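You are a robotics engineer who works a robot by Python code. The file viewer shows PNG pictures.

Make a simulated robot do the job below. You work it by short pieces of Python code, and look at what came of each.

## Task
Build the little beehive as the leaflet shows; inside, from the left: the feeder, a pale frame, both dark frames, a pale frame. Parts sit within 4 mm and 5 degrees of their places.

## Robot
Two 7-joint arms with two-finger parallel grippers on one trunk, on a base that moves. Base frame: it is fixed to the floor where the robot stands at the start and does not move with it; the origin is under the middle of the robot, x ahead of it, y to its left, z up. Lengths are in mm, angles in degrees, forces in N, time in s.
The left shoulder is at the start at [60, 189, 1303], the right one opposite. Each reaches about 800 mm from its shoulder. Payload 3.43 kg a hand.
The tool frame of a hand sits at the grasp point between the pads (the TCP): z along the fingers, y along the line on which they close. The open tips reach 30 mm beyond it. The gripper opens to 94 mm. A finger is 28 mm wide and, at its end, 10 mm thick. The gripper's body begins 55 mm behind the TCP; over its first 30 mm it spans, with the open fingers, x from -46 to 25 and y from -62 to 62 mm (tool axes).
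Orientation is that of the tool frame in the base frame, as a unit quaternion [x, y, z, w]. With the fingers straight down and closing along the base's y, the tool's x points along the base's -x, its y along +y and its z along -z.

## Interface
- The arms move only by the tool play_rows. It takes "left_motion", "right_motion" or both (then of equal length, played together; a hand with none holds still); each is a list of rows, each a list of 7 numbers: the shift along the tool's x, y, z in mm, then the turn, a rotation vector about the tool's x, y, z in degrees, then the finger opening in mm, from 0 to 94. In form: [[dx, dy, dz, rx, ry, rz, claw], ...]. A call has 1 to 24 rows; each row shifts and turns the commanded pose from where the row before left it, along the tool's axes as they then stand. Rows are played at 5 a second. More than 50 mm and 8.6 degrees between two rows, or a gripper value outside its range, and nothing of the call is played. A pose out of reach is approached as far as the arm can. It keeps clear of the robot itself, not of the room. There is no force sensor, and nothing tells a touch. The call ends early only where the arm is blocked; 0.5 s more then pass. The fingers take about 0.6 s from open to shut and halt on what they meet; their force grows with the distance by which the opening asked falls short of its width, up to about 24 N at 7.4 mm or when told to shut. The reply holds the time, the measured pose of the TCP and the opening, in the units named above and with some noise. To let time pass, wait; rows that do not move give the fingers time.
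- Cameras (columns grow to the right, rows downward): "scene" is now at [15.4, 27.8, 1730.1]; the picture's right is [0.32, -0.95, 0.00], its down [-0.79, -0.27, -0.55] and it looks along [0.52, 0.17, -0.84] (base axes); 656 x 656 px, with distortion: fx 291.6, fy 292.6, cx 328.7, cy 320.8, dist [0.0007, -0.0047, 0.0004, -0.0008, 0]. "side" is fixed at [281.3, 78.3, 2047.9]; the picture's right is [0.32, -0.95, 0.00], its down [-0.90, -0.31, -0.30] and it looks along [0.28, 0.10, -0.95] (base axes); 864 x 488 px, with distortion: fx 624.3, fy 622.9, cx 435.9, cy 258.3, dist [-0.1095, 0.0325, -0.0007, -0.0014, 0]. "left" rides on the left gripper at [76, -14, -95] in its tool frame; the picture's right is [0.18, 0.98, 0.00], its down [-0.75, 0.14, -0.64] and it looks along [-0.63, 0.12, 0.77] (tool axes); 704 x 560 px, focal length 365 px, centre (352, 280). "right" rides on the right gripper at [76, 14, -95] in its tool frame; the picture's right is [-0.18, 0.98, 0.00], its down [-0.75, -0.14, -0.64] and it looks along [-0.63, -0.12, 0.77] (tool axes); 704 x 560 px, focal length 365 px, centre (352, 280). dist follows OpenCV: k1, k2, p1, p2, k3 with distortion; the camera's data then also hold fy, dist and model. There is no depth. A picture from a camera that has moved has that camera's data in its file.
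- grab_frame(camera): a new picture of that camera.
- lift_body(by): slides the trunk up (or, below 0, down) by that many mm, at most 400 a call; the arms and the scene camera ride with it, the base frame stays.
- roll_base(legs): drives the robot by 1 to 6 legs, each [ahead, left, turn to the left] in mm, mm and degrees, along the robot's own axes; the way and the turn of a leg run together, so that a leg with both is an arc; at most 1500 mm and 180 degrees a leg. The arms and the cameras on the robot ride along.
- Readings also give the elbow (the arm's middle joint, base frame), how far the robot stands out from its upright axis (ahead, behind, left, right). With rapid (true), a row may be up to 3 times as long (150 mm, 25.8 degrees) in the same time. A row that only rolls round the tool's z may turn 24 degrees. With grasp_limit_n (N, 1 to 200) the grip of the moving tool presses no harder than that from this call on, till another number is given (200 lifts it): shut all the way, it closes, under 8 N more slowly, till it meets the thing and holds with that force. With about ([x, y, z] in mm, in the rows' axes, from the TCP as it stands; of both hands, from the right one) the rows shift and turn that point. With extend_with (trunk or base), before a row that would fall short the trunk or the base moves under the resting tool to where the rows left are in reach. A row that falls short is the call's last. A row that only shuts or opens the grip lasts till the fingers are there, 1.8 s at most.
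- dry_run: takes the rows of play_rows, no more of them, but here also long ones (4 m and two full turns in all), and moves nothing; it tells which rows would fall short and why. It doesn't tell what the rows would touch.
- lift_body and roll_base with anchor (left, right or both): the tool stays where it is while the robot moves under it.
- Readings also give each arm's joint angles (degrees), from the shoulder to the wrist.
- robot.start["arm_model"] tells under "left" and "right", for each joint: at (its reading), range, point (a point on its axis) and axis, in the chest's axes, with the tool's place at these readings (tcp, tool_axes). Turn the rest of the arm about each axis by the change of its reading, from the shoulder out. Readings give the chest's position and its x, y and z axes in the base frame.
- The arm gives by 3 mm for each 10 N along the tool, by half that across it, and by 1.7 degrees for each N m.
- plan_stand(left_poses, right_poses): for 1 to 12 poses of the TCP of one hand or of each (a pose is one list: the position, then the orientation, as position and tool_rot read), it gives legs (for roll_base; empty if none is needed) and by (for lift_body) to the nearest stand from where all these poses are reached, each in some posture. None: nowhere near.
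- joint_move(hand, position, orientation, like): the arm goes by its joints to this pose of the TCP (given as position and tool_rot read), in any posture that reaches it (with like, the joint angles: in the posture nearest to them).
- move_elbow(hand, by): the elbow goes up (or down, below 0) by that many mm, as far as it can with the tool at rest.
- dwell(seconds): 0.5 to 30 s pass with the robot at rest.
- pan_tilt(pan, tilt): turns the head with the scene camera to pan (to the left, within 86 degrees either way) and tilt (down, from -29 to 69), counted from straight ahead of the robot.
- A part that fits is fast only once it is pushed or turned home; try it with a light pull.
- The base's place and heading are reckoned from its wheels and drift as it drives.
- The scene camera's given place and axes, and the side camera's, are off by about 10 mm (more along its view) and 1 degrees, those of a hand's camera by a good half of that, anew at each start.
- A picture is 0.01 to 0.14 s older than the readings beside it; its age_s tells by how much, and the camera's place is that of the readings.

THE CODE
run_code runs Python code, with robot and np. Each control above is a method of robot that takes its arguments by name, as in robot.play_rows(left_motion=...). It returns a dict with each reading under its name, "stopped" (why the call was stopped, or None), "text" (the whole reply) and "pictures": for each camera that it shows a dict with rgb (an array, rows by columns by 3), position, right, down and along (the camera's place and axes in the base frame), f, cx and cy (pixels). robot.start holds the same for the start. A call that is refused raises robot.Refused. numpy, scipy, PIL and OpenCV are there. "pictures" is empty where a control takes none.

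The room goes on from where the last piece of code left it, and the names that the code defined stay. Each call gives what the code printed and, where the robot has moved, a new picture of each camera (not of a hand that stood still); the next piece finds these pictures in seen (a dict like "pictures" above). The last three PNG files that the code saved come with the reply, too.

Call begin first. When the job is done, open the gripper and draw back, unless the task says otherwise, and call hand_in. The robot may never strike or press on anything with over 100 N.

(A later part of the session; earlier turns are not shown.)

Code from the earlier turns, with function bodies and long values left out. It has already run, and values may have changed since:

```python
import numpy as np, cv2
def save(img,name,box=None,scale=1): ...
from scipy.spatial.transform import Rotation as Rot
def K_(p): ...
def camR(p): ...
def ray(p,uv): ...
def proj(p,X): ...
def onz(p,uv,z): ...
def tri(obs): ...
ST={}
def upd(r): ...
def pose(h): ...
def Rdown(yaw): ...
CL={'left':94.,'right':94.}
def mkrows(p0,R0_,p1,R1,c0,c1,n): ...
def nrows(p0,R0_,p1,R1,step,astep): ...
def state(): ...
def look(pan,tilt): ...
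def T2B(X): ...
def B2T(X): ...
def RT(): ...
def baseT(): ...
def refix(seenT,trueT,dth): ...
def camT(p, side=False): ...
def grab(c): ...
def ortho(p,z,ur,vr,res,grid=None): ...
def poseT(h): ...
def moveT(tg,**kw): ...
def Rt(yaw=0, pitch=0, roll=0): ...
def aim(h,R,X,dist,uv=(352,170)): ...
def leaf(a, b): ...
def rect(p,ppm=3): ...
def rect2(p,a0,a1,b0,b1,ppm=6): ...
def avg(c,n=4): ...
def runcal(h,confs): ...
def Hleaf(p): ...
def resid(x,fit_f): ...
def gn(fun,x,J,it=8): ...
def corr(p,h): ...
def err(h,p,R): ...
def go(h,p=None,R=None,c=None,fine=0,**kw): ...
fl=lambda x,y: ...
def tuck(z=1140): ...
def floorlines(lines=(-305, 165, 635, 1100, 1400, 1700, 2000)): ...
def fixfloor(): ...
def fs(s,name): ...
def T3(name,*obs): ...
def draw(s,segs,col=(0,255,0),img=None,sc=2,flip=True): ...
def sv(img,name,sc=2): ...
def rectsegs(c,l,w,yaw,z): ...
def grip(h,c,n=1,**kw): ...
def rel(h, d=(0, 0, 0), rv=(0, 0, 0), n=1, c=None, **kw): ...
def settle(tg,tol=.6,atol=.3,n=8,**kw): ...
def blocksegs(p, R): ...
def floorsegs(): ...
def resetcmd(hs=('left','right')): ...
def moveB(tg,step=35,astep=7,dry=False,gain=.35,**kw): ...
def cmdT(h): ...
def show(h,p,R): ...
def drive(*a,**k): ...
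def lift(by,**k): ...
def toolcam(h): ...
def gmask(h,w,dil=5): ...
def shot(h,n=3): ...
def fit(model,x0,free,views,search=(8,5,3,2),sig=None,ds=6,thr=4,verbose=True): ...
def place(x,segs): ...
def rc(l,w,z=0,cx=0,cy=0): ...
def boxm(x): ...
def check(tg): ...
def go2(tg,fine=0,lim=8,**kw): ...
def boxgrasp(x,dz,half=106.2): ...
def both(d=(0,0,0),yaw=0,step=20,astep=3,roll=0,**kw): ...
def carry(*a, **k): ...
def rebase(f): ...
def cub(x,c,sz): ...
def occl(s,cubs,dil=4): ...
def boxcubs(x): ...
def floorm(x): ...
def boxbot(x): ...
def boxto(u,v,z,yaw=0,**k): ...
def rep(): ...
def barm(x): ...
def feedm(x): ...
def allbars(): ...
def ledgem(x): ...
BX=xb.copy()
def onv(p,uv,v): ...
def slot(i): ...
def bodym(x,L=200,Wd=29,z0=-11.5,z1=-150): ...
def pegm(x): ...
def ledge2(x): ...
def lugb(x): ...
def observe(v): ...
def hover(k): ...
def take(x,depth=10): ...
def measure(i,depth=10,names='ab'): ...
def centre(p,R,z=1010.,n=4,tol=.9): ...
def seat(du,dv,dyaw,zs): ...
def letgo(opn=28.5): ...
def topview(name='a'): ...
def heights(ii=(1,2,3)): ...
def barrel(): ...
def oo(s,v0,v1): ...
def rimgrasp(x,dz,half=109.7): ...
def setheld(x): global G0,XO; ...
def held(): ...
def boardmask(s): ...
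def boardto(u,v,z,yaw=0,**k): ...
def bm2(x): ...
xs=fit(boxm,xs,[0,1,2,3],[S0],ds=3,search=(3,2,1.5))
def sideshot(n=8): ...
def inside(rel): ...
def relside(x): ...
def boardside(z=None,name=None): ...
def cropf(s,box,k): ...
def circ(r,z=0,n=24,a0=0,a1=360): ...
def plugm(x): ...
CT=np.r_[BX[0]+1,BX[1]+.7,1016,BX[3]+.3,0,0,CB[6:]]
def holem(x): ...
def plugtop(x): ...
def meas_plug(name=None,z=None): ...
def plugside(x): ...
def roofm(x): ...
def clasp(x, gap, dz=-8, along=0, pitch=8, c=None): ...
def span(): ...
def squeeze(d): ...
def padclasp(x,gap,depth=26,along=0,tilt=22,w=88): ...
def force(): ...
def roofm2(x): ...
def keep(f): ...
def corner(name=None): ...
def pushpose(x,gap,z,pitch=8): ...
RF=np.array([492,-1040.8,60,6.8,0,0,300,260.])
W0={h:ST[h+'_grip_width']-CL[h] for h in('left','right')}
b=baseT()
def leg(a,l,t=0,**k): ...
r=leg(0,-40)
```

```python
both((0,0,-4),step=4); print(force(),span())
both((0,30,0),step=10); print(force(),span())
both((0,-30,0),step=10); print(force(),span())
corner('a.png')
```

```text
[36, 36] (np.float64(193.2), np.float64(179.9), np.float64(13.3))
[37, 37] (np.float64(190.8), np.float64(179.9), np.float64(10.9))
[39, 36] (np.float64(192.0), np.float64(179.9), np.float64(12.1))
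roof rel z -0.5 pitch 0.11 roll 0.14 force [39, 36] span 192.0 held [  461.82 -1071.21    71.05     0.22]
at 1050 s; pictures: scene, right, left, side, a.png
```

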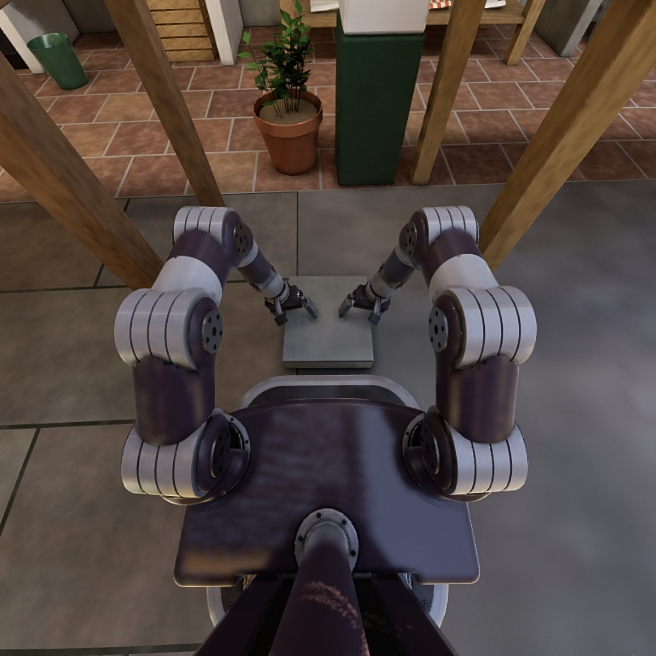

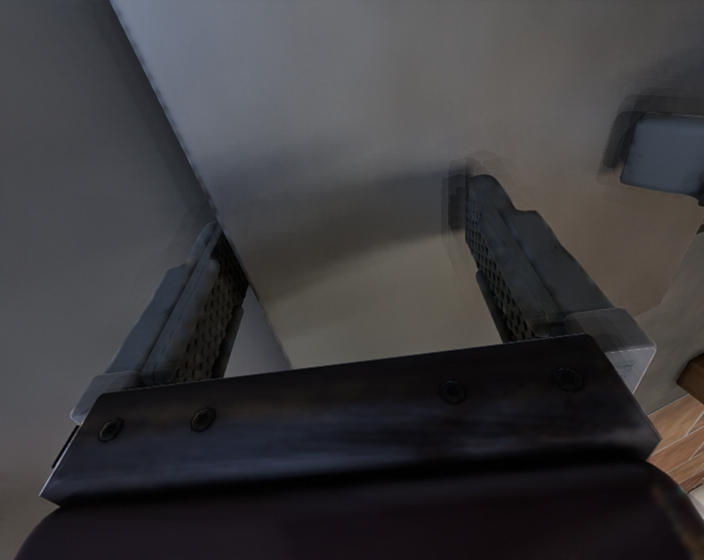

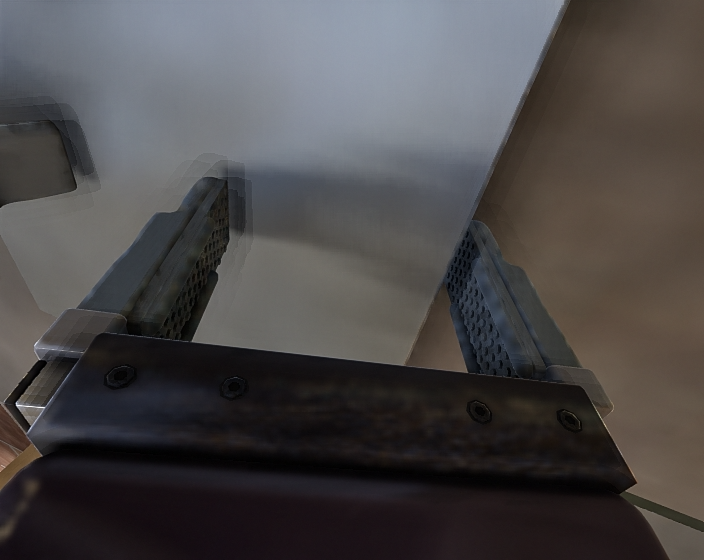

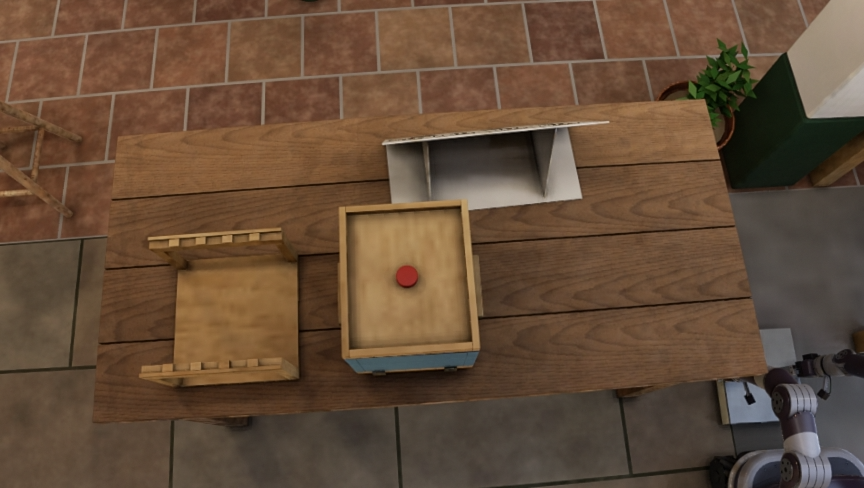

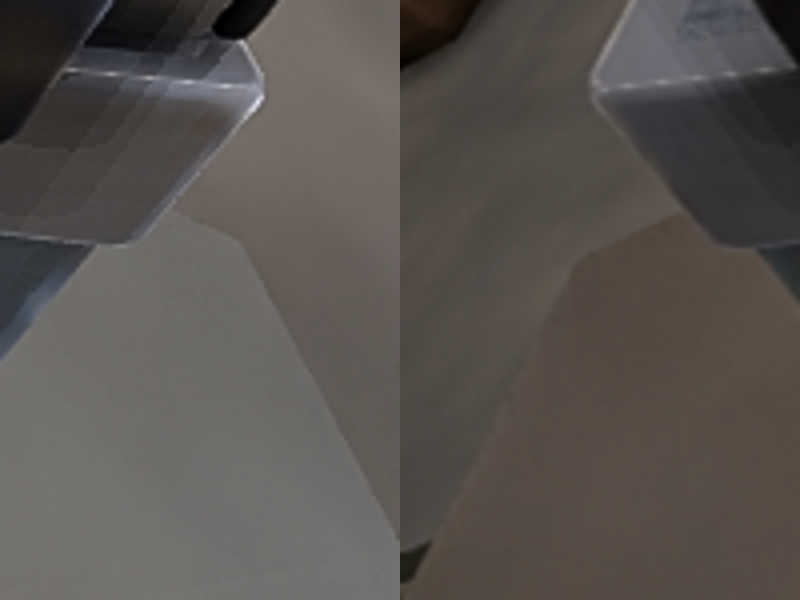

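```python
for i in range(4):
    keep(lambda: robot.dwell(seconds=30)); print(ST['time_s'],force(),float(span()[0]))
corner('a.png')
def bothtg(d=(0,0,0),yaw=0):
    C={h:cmdT(h) for h in('left','right')};c=(C['left'][0]+C['right'][0])/2;Rz=Rot.from_euler('z',yaw,degrees=True)
    return {h:(c+np.array(d,float)+Rz.apply(C[h][0]-c),Rz*C[h][1],None) for h in C}
for dz in (0,60):
  for du in (0,-30):
    for dv in (150,200,250,300,350):
        print(dz,du,dv,[check(bothtg((du,s*dv,dz),s*y))[0] for s in (1,-1) for y in (0,15)])
```

```text
1079.8 [39, 36] 192.1
1109.8 [39, 36] 192.1
1139.8 [39, 36] 192.1
1169.8 [39, 36] 192.1
roof rel z -0.1 pitch 0.39 roll 0.21 force [39, 36] span 192.1 held [  461.9  -1071.28    70.95     0.26]
0 0 150 [True, True, True, True]
0 0 200 [True, True, True, True]
0 0 250 [True, True, True, True]
0 0 300 [True, True, True, True]
0 0 350 [True, False, False, False]
0 -30 150 [True, True, True, True]
0 -30 200 [True, True, True, True]
0 -30 250 [True, True, True, True]
0 -30 300 [True, True, True, True]
0 -30 350 [True, True, True, True]
60 0 150 [True, True, True, True]
60 0 200 [True, True, True, True]
60 0 250 [True, True, True, True]
60 0 300 [True, True, True, True]
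60 0 350 [False, False, False, False]
60 -30 150 [True, True, True, True]
60 -30 200 [True, True, True, True]
60 -30 250 [True, True, True, True]
60 -30 300 [True, True, True, True]
60 -30 350 [True, True, True, True]
at 1170 s; pictures: scene, side, a.png
```

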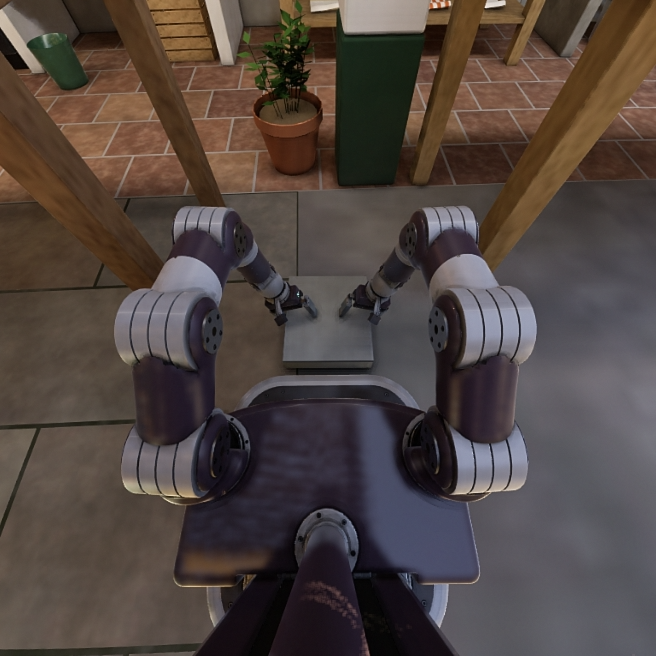

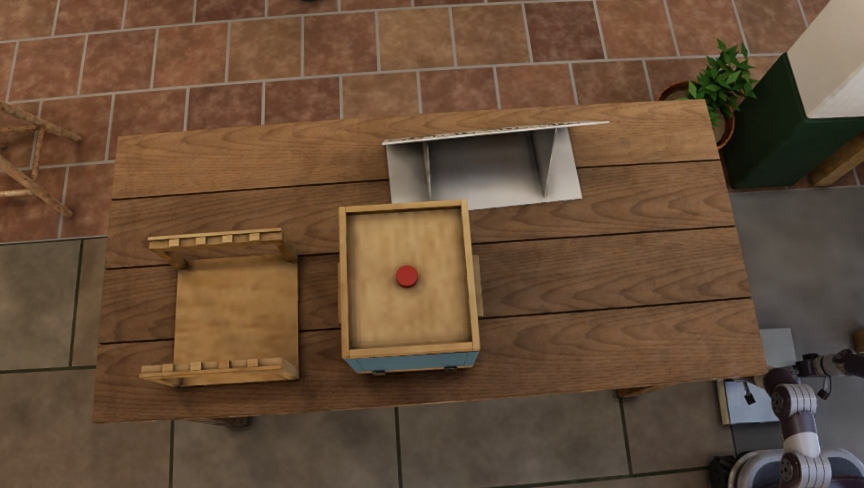

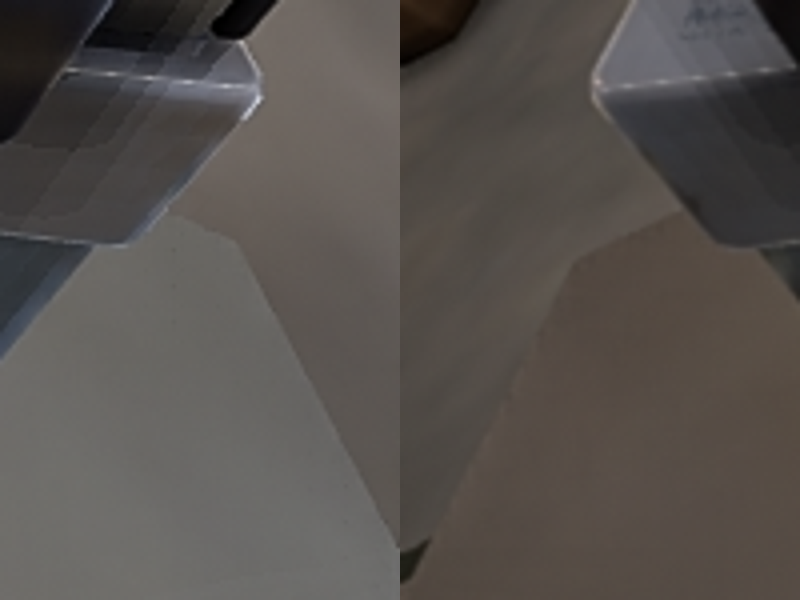

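```python
def elb(): return {h:B2T(np.array(ST[h+'_elbow'])).round() for h in('left','right')}
def slide(d,yaw=0,n=None,step=10):
    d=np.array(d,float); n=n or max(1,int(np.ceil(np.linalg.norm(d)/45)))
    for i in range(n):
        both(d/n,yaw/n,step=step)
        f=force()
        if min(f)<12: raise RuntimeError('squeeze lost %s'%f)
        if np.mean(f)<29: squeeze(1.2); print('more',f,force())
        elif np.mean(f)>43: squeeze(-1); print('less',f,force())
    print('held',held()[:4],'force',force(),float(span()[0]),elb())
slide((0,-30,6))
for i in range(3):
    leg(0,68); slide((0,-64,0))
corner('a.png'); state()
```

```text
held [  462.07 -1101.53    77.4      0.41] force [37, 35] 193.0 {'left': array([ 333., -920.,  535.]), 'right': array([  336., -1265.,   532.])}
leg 0 68 0 dt 1.1 base [   -7.06 -1004.54     0.35] force [38, 36] span 191.5 []
held [  459.62 -1097.11    77.45     1.07] force [40, 39] 191.3 {'left': array([ 332., -891.,  529.]), 'right': array([  333., -1239.,   535.])}
leg 0 68 0 dt 1.1 base [  -4.95 -935.56    0.45] force [40, 39] span 190.5 []
held [  458.77 -1093.18    77.5      1.14] force [38, 36] 191.8 {'left': array([ 322., -869.,  518.]), 'right': array([  325., -1216.,   528.])}
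leg 0 68 0 dt 1.0 base [  -8.61 -867.93    0.45] force [38, 36] span 191.7 []
held [  458.48 -1089.12    79.2      0.86] force [37, 37] 191.3 {'left': array([ 313., -835.,  507.]), 'right': array([  316., -1182.,   517.])}
roof rel z 1.7 pitch 2.08 roll -0.21 force [37, 37] span 191.3 held [  458.48 -1089.12    79.2      0.86]
left B [1295.  -670.1   97.3] T [ 456.68 -993.22   97.3 ] grip 91.7 j [-31.7, 63.4, 17.9, 68.2, 42.3, 25.6, -5.9]
right B [1419.5 -815.4   99.4] T [  460.5  -1184.53    99.4 ] grip 91.7 j [26.6, 55.0, 29.9, 67.0, 28.1, 40.3, -50.2]
base [856.2, -869.1, 39.9] T [  -8.6  -868.07] out [517.0, 249.0, 278.0, 450.0] trunk [-18.0, 972.0] t 1181.7
at 1182 s; pictures: scene, right, left, side, a.png
```

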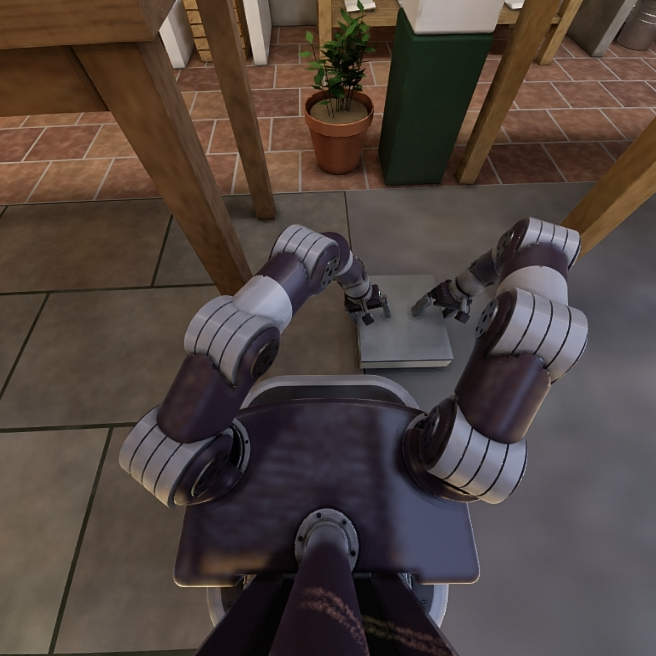

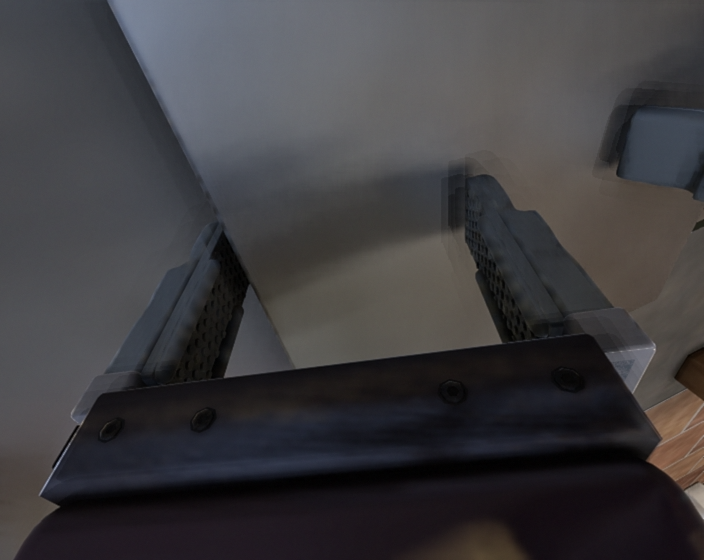

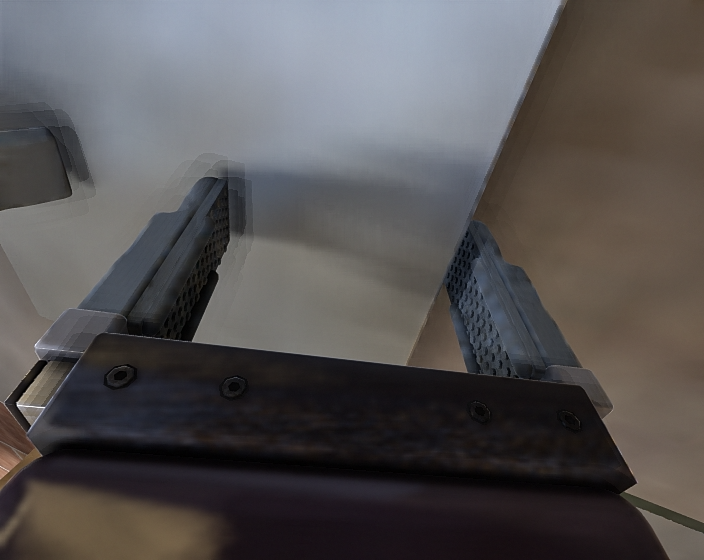

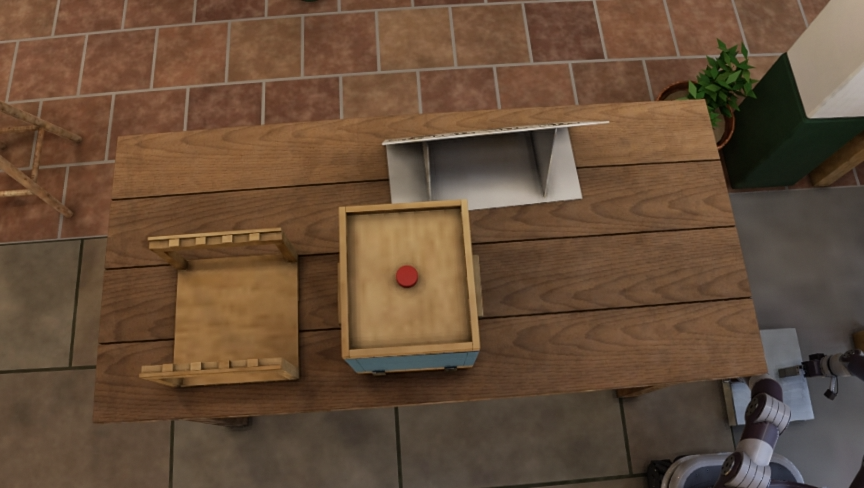

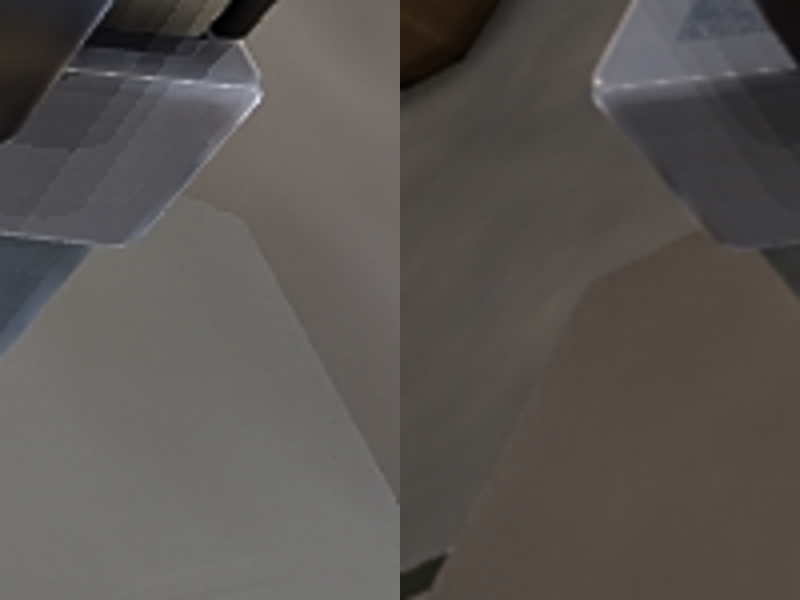

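```python
def up(by):
    r=keep(lambda: robot.lift_body(by=float(by)))
    print('lift',by,'held',held()[:4],'force',force(),float(span()[0]))
    if min(force())<20: raise RuntimeError('squeeze lost')
up(40); up(160); up(200)
corner('a.png')
```

```text
lift 40 held [  458.02 -1089.06   119.       0.93] force [36, 34] 190.1
lift 160 held [  458.45 -1089.87   278.1      0.39] force [36, 34] 192.4
lift 200 held [  458.72 -1089.7    478.1      1.44] force [37, 34] 194.1
roof rel z -0.7 pitch 3.09 roll 1.62 force [37, 34] span 194.1 held [  458.72 -1089.7    478.1      1.44]
at 1189 s; pictures: scene, right, left, side, a.png
```

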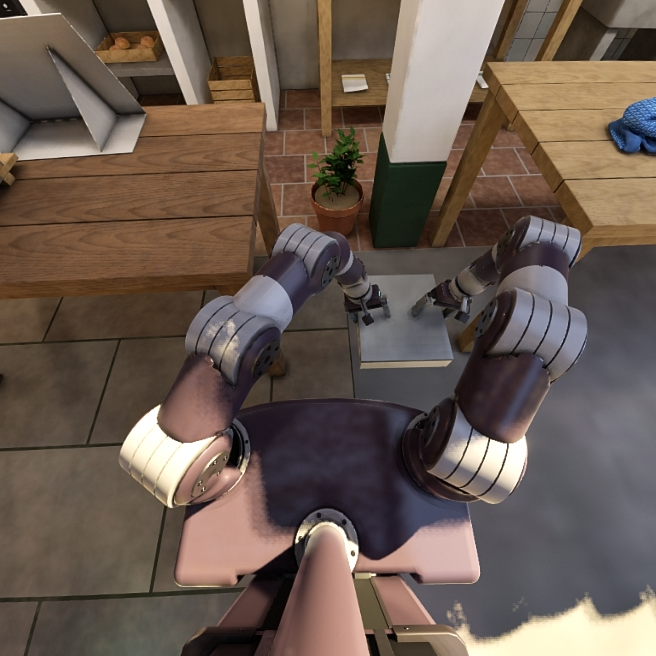

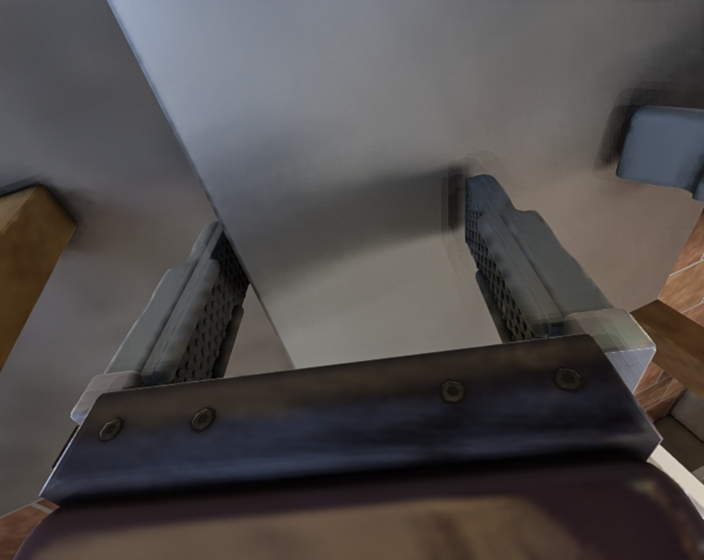

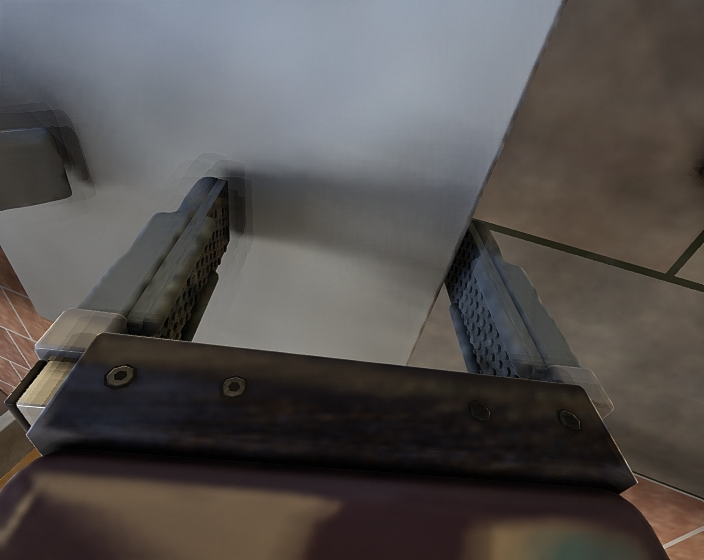

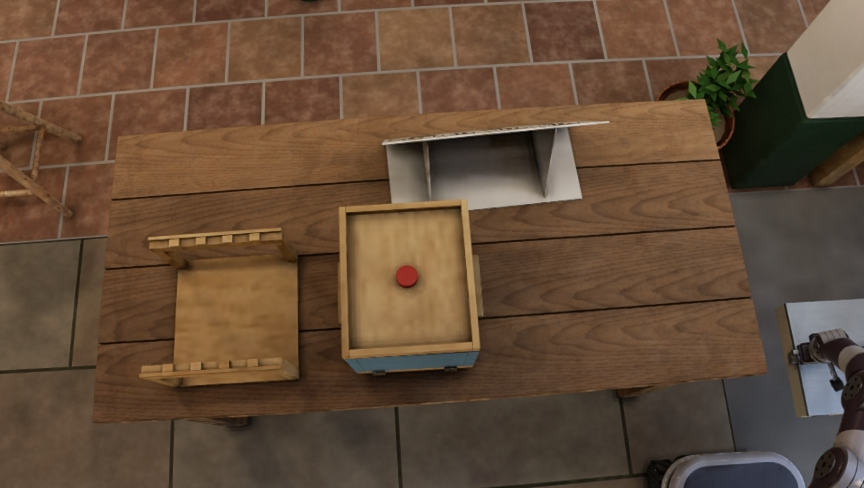

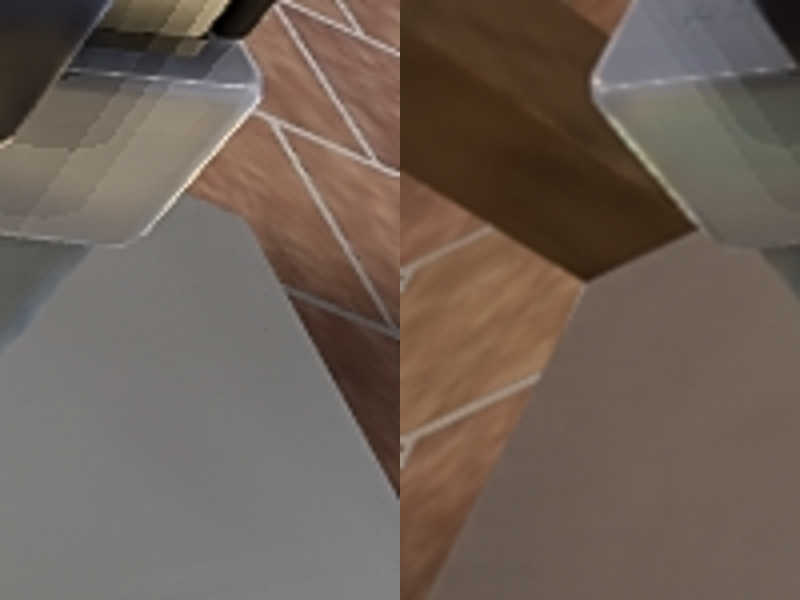

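```python
up(200); up(200)
corner()
print([check(bothtg((du,dv,0)))[0] for du in (0,15) for dv in (480,510,530)])
for i in range(4):
    slide((0,120,0))
corner('a.png'); state()
```

```text
lift 200 held [  459.32 -1090.     678.5      0.8 ] force [36, 34] 191.6
lift 200 held [  459.38 -1090.63   878.65     0.75] force [36, 34] 191.3
roof rel z -3.3 pitch 2.77 roll 2.68 force [36, 34] span 191.3 held [  459.38 -1090.63   878.65     0.75]
[True, True, True, True, True, True]
held [ 460.2  -971.13  875.7     0.76] force [41, 38] 191.6 {'left': array([ 328., -763., 1329.]), 'right': array([  330., -1108.,  1334.])}
less [46, 45] [45, 44]
held [ 460.49 -849.9   875.1    -0.25] force [45, 38] 190.6 {'left': array([ 333., -684., 1328.]), 'right': array([  328., -1026.,  1334.])}
held [ 462.62 -729.66  872.     -0.56] force [37, 34] 190.8 {'left': array([ 330., -599., 1318.]), 'right': array([ 323., -949., 1322.])}
held [ 462.06 -609.08  868.4    -0.17] force [34, 29] 192.5 {'left': array([ 313., -529., 1293.]), 'right': array([ 309., -883., 1288.])}
roof rel z -1.3 pitch 1.15 roll -2.20 force [34, 29] span 192.5 held [ 462.06 -609.08  868.4    -0.17]
left B [ 993.7 -295.6  881. ] T [ 461.98 -512.59  881.  ] grip 91.2 j [29.3, 62.4, 23.0, 64.2, 26.3, 43.2, -51.2]
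right B [1116.3 -444.   894.1] T [ 462.36 -705.08  894.1 ] grip 90.4 j [-33.9, 66.5, 15.8, 62.4, 36.0, 28.6, 3.6]
base [856.2, -869.1, 39.9] T [  -8.6  -868.07] out [525.0, 249.0, 480.0, 277.0] trunk [-812.0, 178.0] t 1215.1
at 1215 s; pictures: scene, right, left, side, a.png
```

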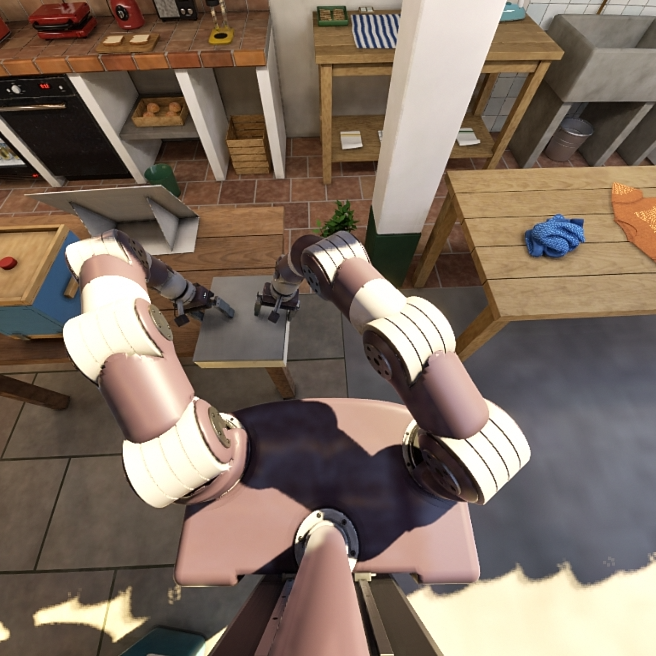

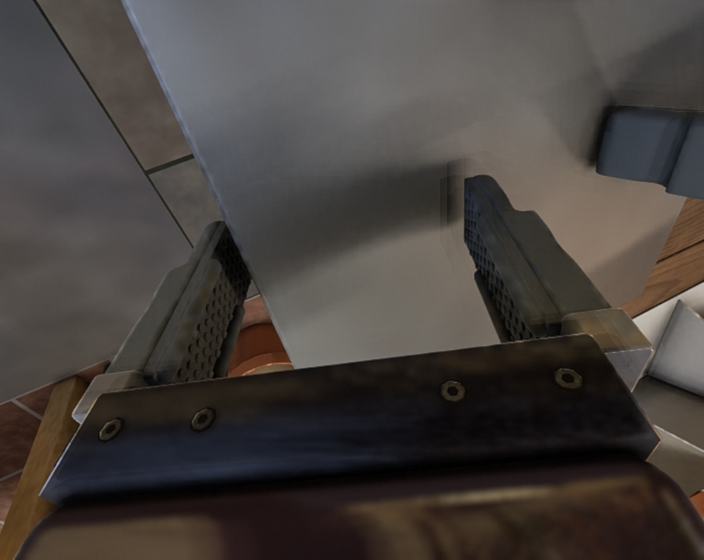

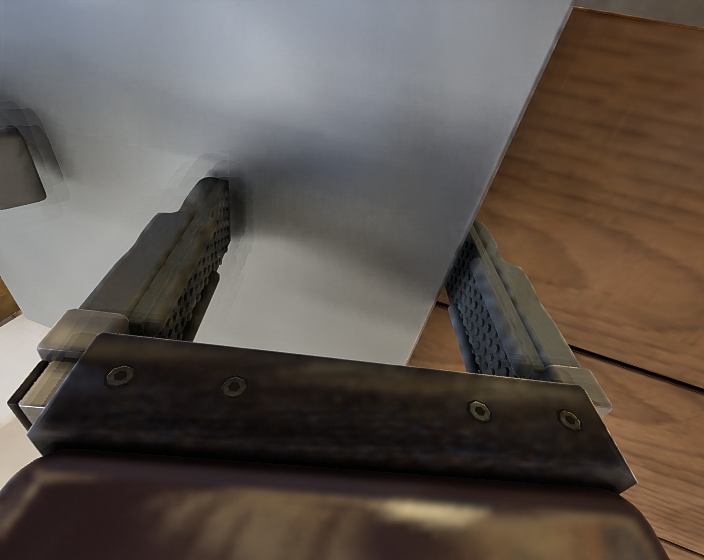

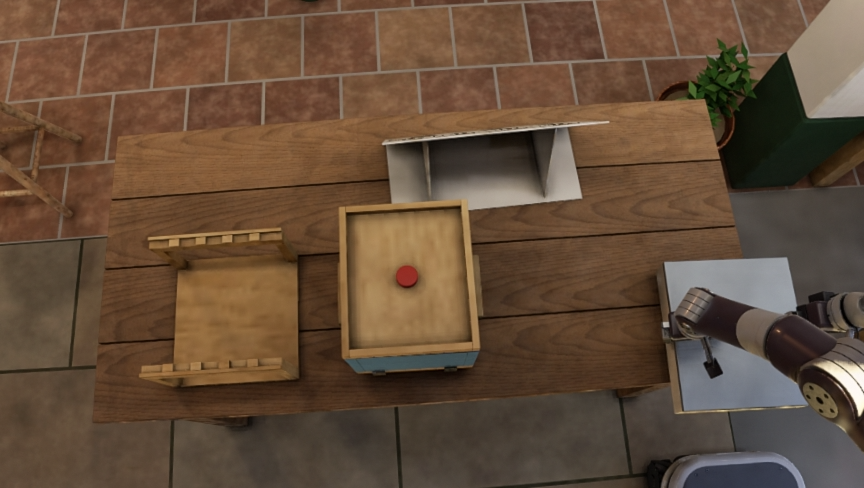

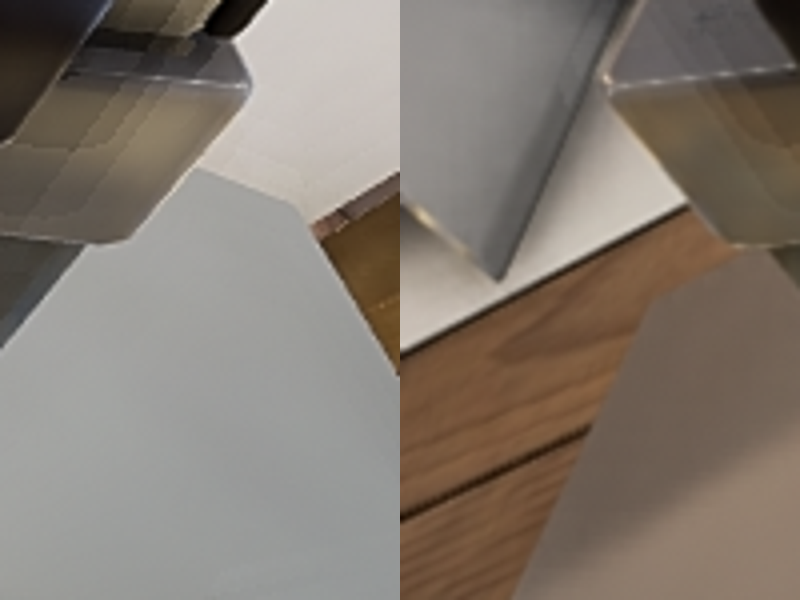

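```python
def level(dz=0):
    H={h:poseT(h)[0] for h in('left','right')};e=(H['left'][2]-H['right'][2])/2
    go2({h:(cmdT(h)[0]+[0,0,dz-s*e],cmdT(h)[1],None) for h,s in(('left',1),('right',-1))},step=3,gain=0,lim=12)
    print('levelled',round(e,1),[round(poseT(h)[0][2],1) for h in H],force())
level(-6)
if np.mean(force())<33: squeeze(1)
leg(60,0); leg(50,0)
leg(0,68); leg(0,68)
print(held())
corner('a.png'); state()
```

```text
levelled -6.6 [np.float64(882.5), np.float64(882.2)] [33, 33]
leg 60 0 0 dt 1.6 base [  48.88 -869.52    0.55] force [33, 33] span 191.6 []
leg 50 0 0 dt 1.6 base [ 101.42 -864.84    0.65] force [34, 32] span 193.0 []
leg 0 68 0 dt 2.9 base [ 102.01 -798.5     0.45] force [34, 32] span 193.8 []
leg 0 68 0 dt 3.2 base [ 104.99 -731.93    0.75] force [34, 32] span 193.8 []
[ 568.61 -474.08  863.45   -0.33    0.      0.27]
roof rel z 0.3 pitch 1.49 roll 0.07 force [34, 32] span 193.8 held [ 568.61 -474.08  863.45   -0.33]
left B [ 990.  -123.   882.5] T [ 568.79 -376.96  882.5 ] grip 91.3 j [29.2, 62.2, 22.9, 64.3, 25.9, 43.3, -50.9]
right B [1113.  -272.7  882.7] T [ 568.65 -570.71  882.7 ] grip 91.0 j [-33.9, 68.6, 15.9, 60.8, 36.8, 28.1, 2.9]
base [857.4, -691.8, 40.2] T [ 104.99 -731.93] out [526.0, 262.0, 478.0, 279.0] trunk [-812.0, 178.0] t 1225.8
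at 1226 s; pictures: scene, right, left, side, a.png
```

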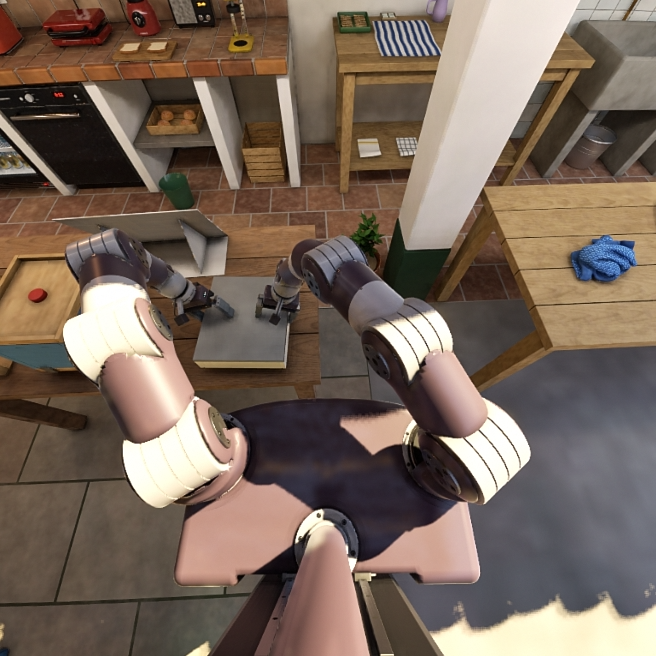

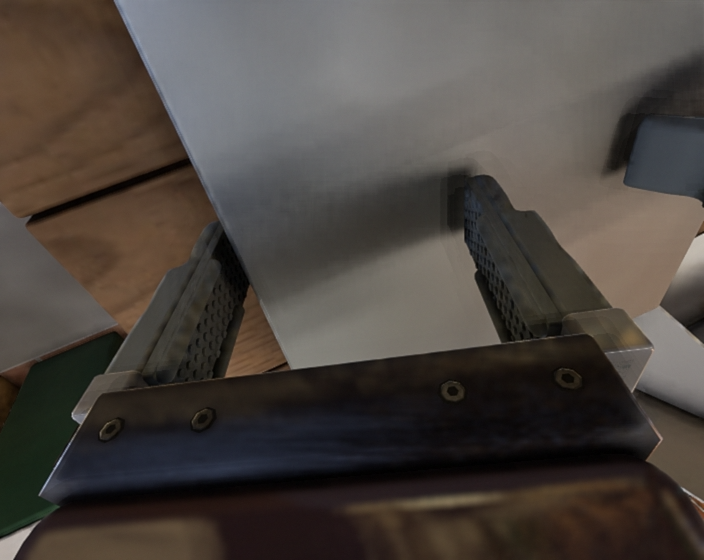

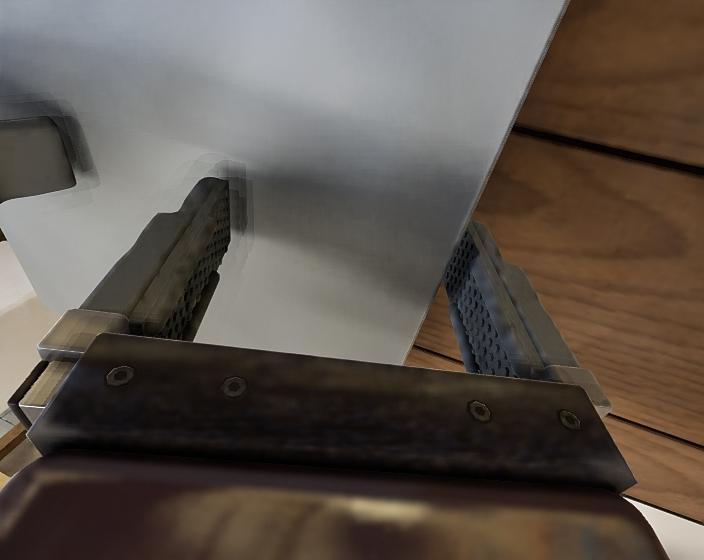

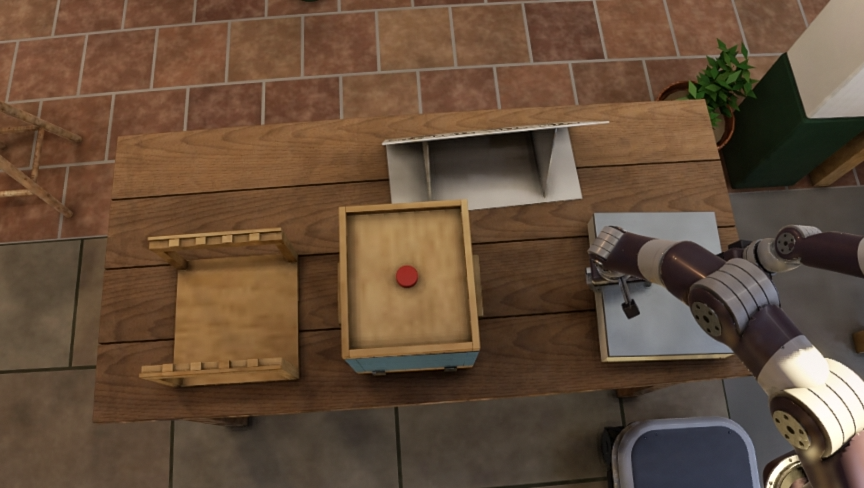

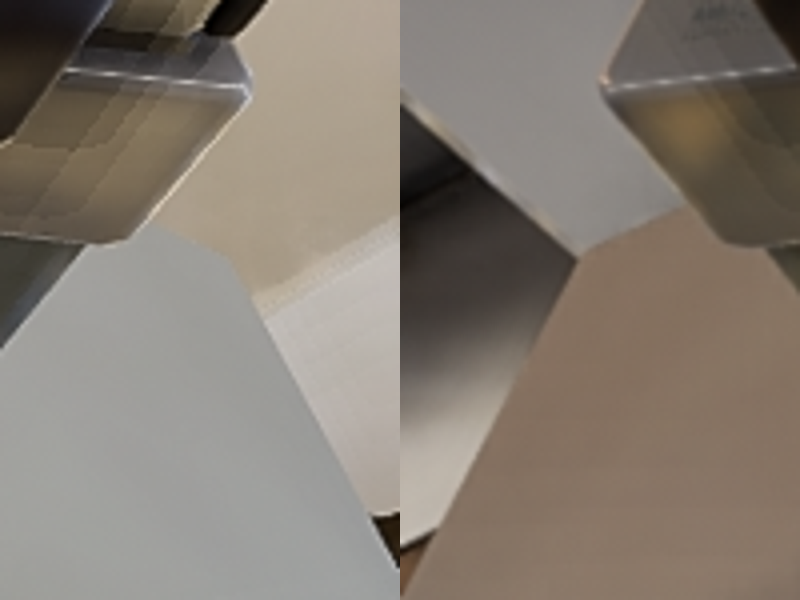

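```python
leg(0,25)
h=held(); both((0,0,843-h[2]),step=5); print(held(),force())
both((0,0,-4),step=2); print(held(),force())
squeeze(-4);print(force());squeeze(-4);print(force());squeeze(-5);print(span(),force());squeeze(-5);print(span(),force())
resetcmd()
go2({h:(cmdT(h)[0]+[0,0,60],cmdT(h)[1],None) for h in('left','right')},step=12)
lift(170)
state()
```

```text
leg 0 25 0 dt 1.2 base [ 101.18 -711.05    0.65] force [34, 32] span 192.2 []
[ 567.75 -447.99  844.7     0.2     0.      0.77] [34, 32]
[ 569.05 -448.61  840.8    -0.26    0.      0.18] [34, 32]
[25, 21]
[13, 12]
(np.float64(201.9), np.float64(205.9), np.float64(-3.9)) [3, 1]
(np.float64(209.8), np.float64(215.9), np.float64(-6.1)) [0, 1]
left B [ 964.6  -98.9 1087.8] T [ 564.49 -342.21 1087.8 ] grip 86.0 j [31.2, 58.8, 20.3, 67.6, 25.8, 48.2, -51.1]
right B [1103.2 -259.5 1090.3] T [ 569.47 -554.29 1090.3 ] grip 86.2 j [-32.3, 60.2, 18.6, 66.1, 40.5, 28.9, -1.9]
base [841.3, -678.2, 40.1] T [ 101.2  -711.19] out [523.0, 262.0, 497.0, 277.0] trunk [-982.0, 8.0] t 1237.0
at 1237 s; pictures: scene, right, left, side
```

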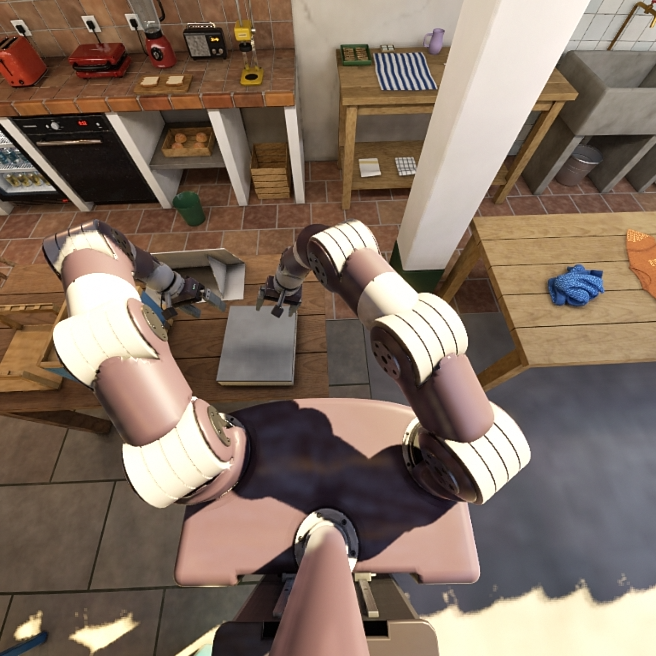

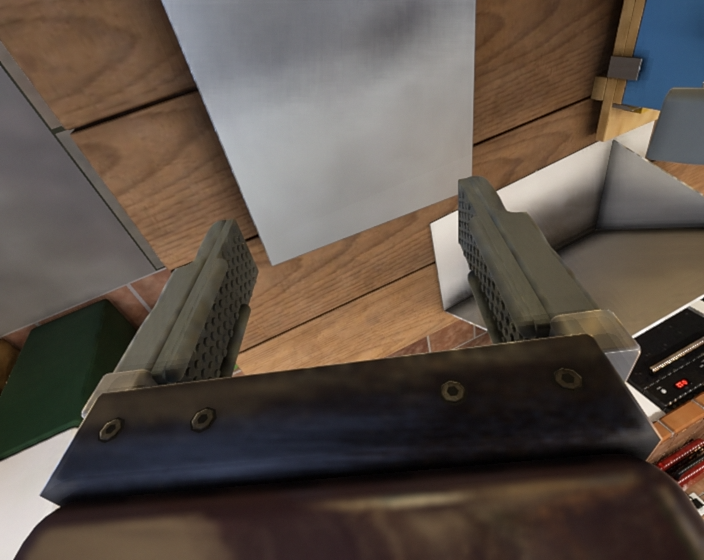

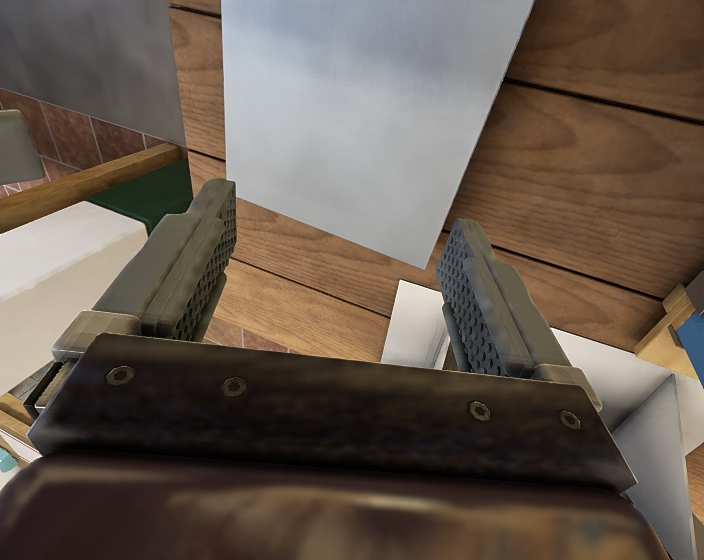

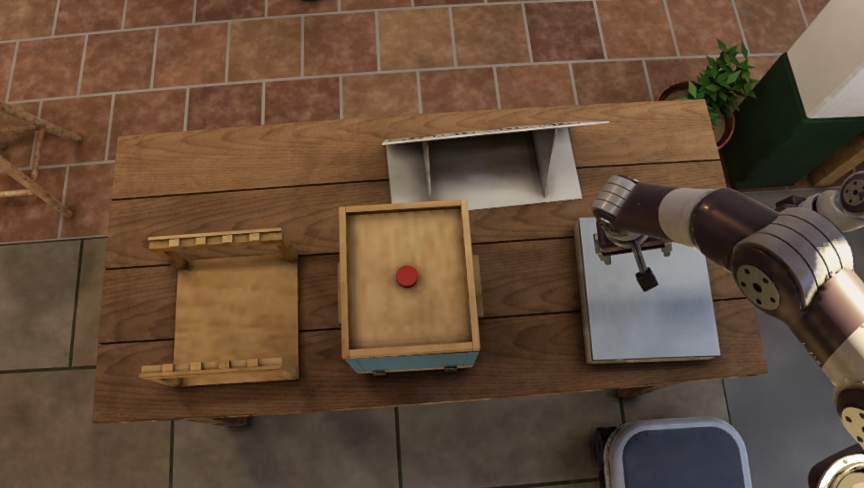

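```python
b=baseT()
go2({'left':([b[0]+400,b[1]+170,1160],Rt(0),None),'right':([b[0]+400,b[1]-170,1160],Rt(0),None)})
drive(95,-215)
drive(128,-215,0)
state()
print(CT,BX,xs)
```

```text
base T [  95.98 -212.97    1.05]
base T [ 127.12 -219.82    0.15]
left B [ 749.7   99.1 1162.3] T [ 524.36  -52.77 1162.3 ] grip 86.0 j [-4.6, 26.8, 28.1, 106.8, -0.2, 17.8, 3.7]
right B [ 964.5 -165.5 1160.8] T [ 522.1  -393.58 1160.8 ] grip 86.2 j [-1.6, 26.6, 28.2, 107.7, 0.7, 17.2, 1.5]
base [549.1, -282.3, 39.6] T [ 127.12 -219.82] out [446.0, 260.0, 259.0, 256.0] trunk [-981.0, 9.0] t 1245.5
[ 583.2     1.5  1016.      0.22    0.      0.    271.54  231.23  247.99  207.59] [582.2    0.8  993.5   -0.08   0.     0.   272.59 232.05 256.26 193.28] [591.98  -6.18 979.75  -0.46   0.     0.   272.59 232.05 256.26 193.28]
at 1245 s; pictures: scene, right, left, side
```

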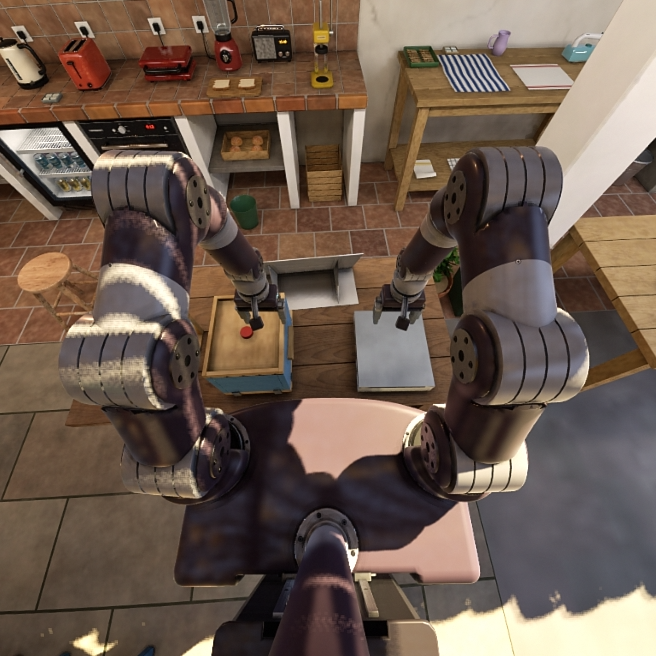

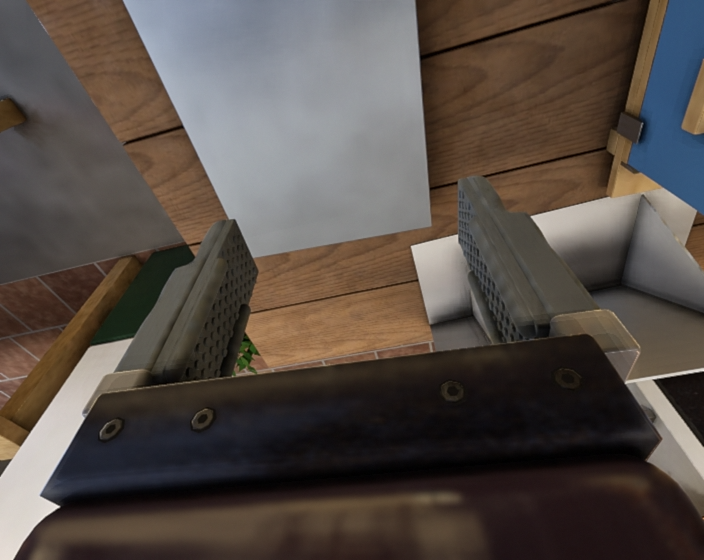

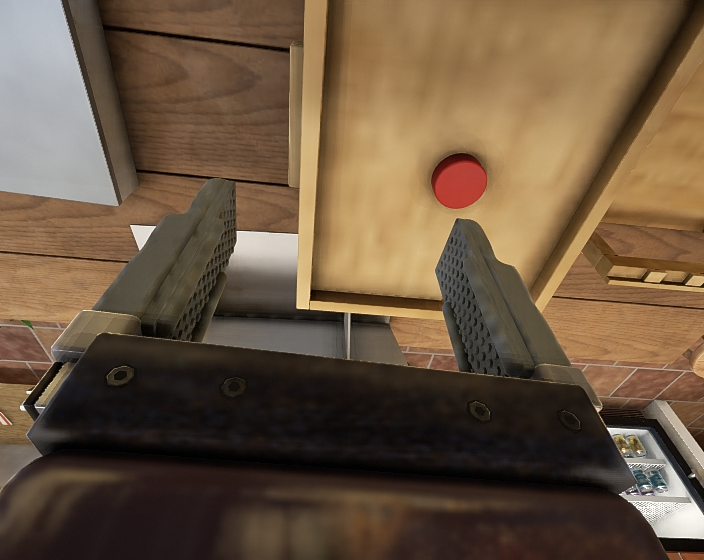

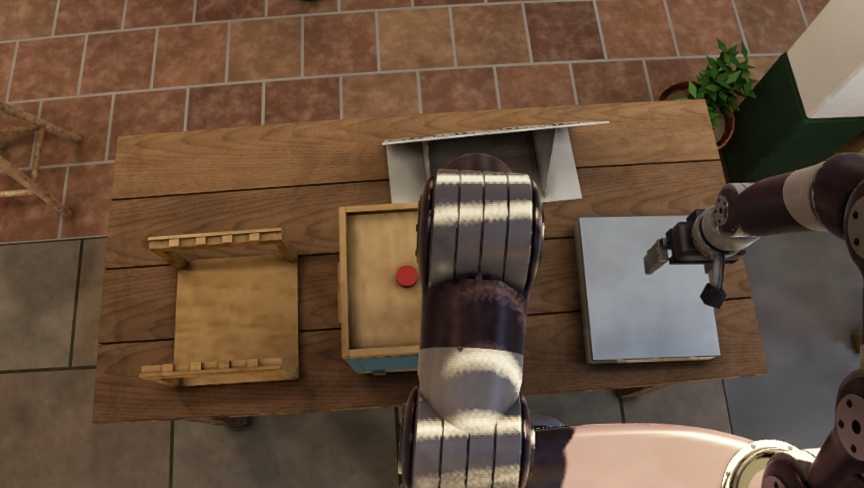

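```python
V=[shot('left',3)]
c=onz(V[0],(297,309),1016); print('far right corner',c)
x0=CT.copy(); x0[0]=c[0]-135.8; x0[1]=c[1]+115.6
go2({'left':([480,90,1220],Rt(0),None),'right':([480,-130,1220],Rt(0),None)})
V+=[shot('left',3),shot('right',3)]
HV=fit(boxm,x0,[0,1,2,3],V,search=(5,3,2),ds=4)
for s in V: fit(boxm,HV,[0,1,3],[s],search=(3,2),ds=4)
sv(draw(V[1],boxm(HV)),'a.png');sv(draw(V[2],boxm(HV)),'b.png')
```

```text
far right corner [ 689.65  -72.08 1016.  ]
fit [ 553.86   41.6  1014.13   -1.14    0.      0.    271.54  231.23  247.99  207.59] n 484 inl 264 med 0.89
fit [ 552.64   41.3  1014.13   -0.81    0.      0.    271.54  231.23  247.99  207.59] n 142 inl 72 med 0.96
fit [ 553.52   41.34 1014.13   -1.2     0.      0.    271.54  231.23  247.99  207.59] n 198 inl 112 med 0.85
fit [ 555.78   41.26 1014.13   -1.07    0.      0.    271.54  231.23  247.99  207.59] n 152 inl 95 med 0.74
at 1248 s; pictures: scene, right, left, side, a.png, b.png
```

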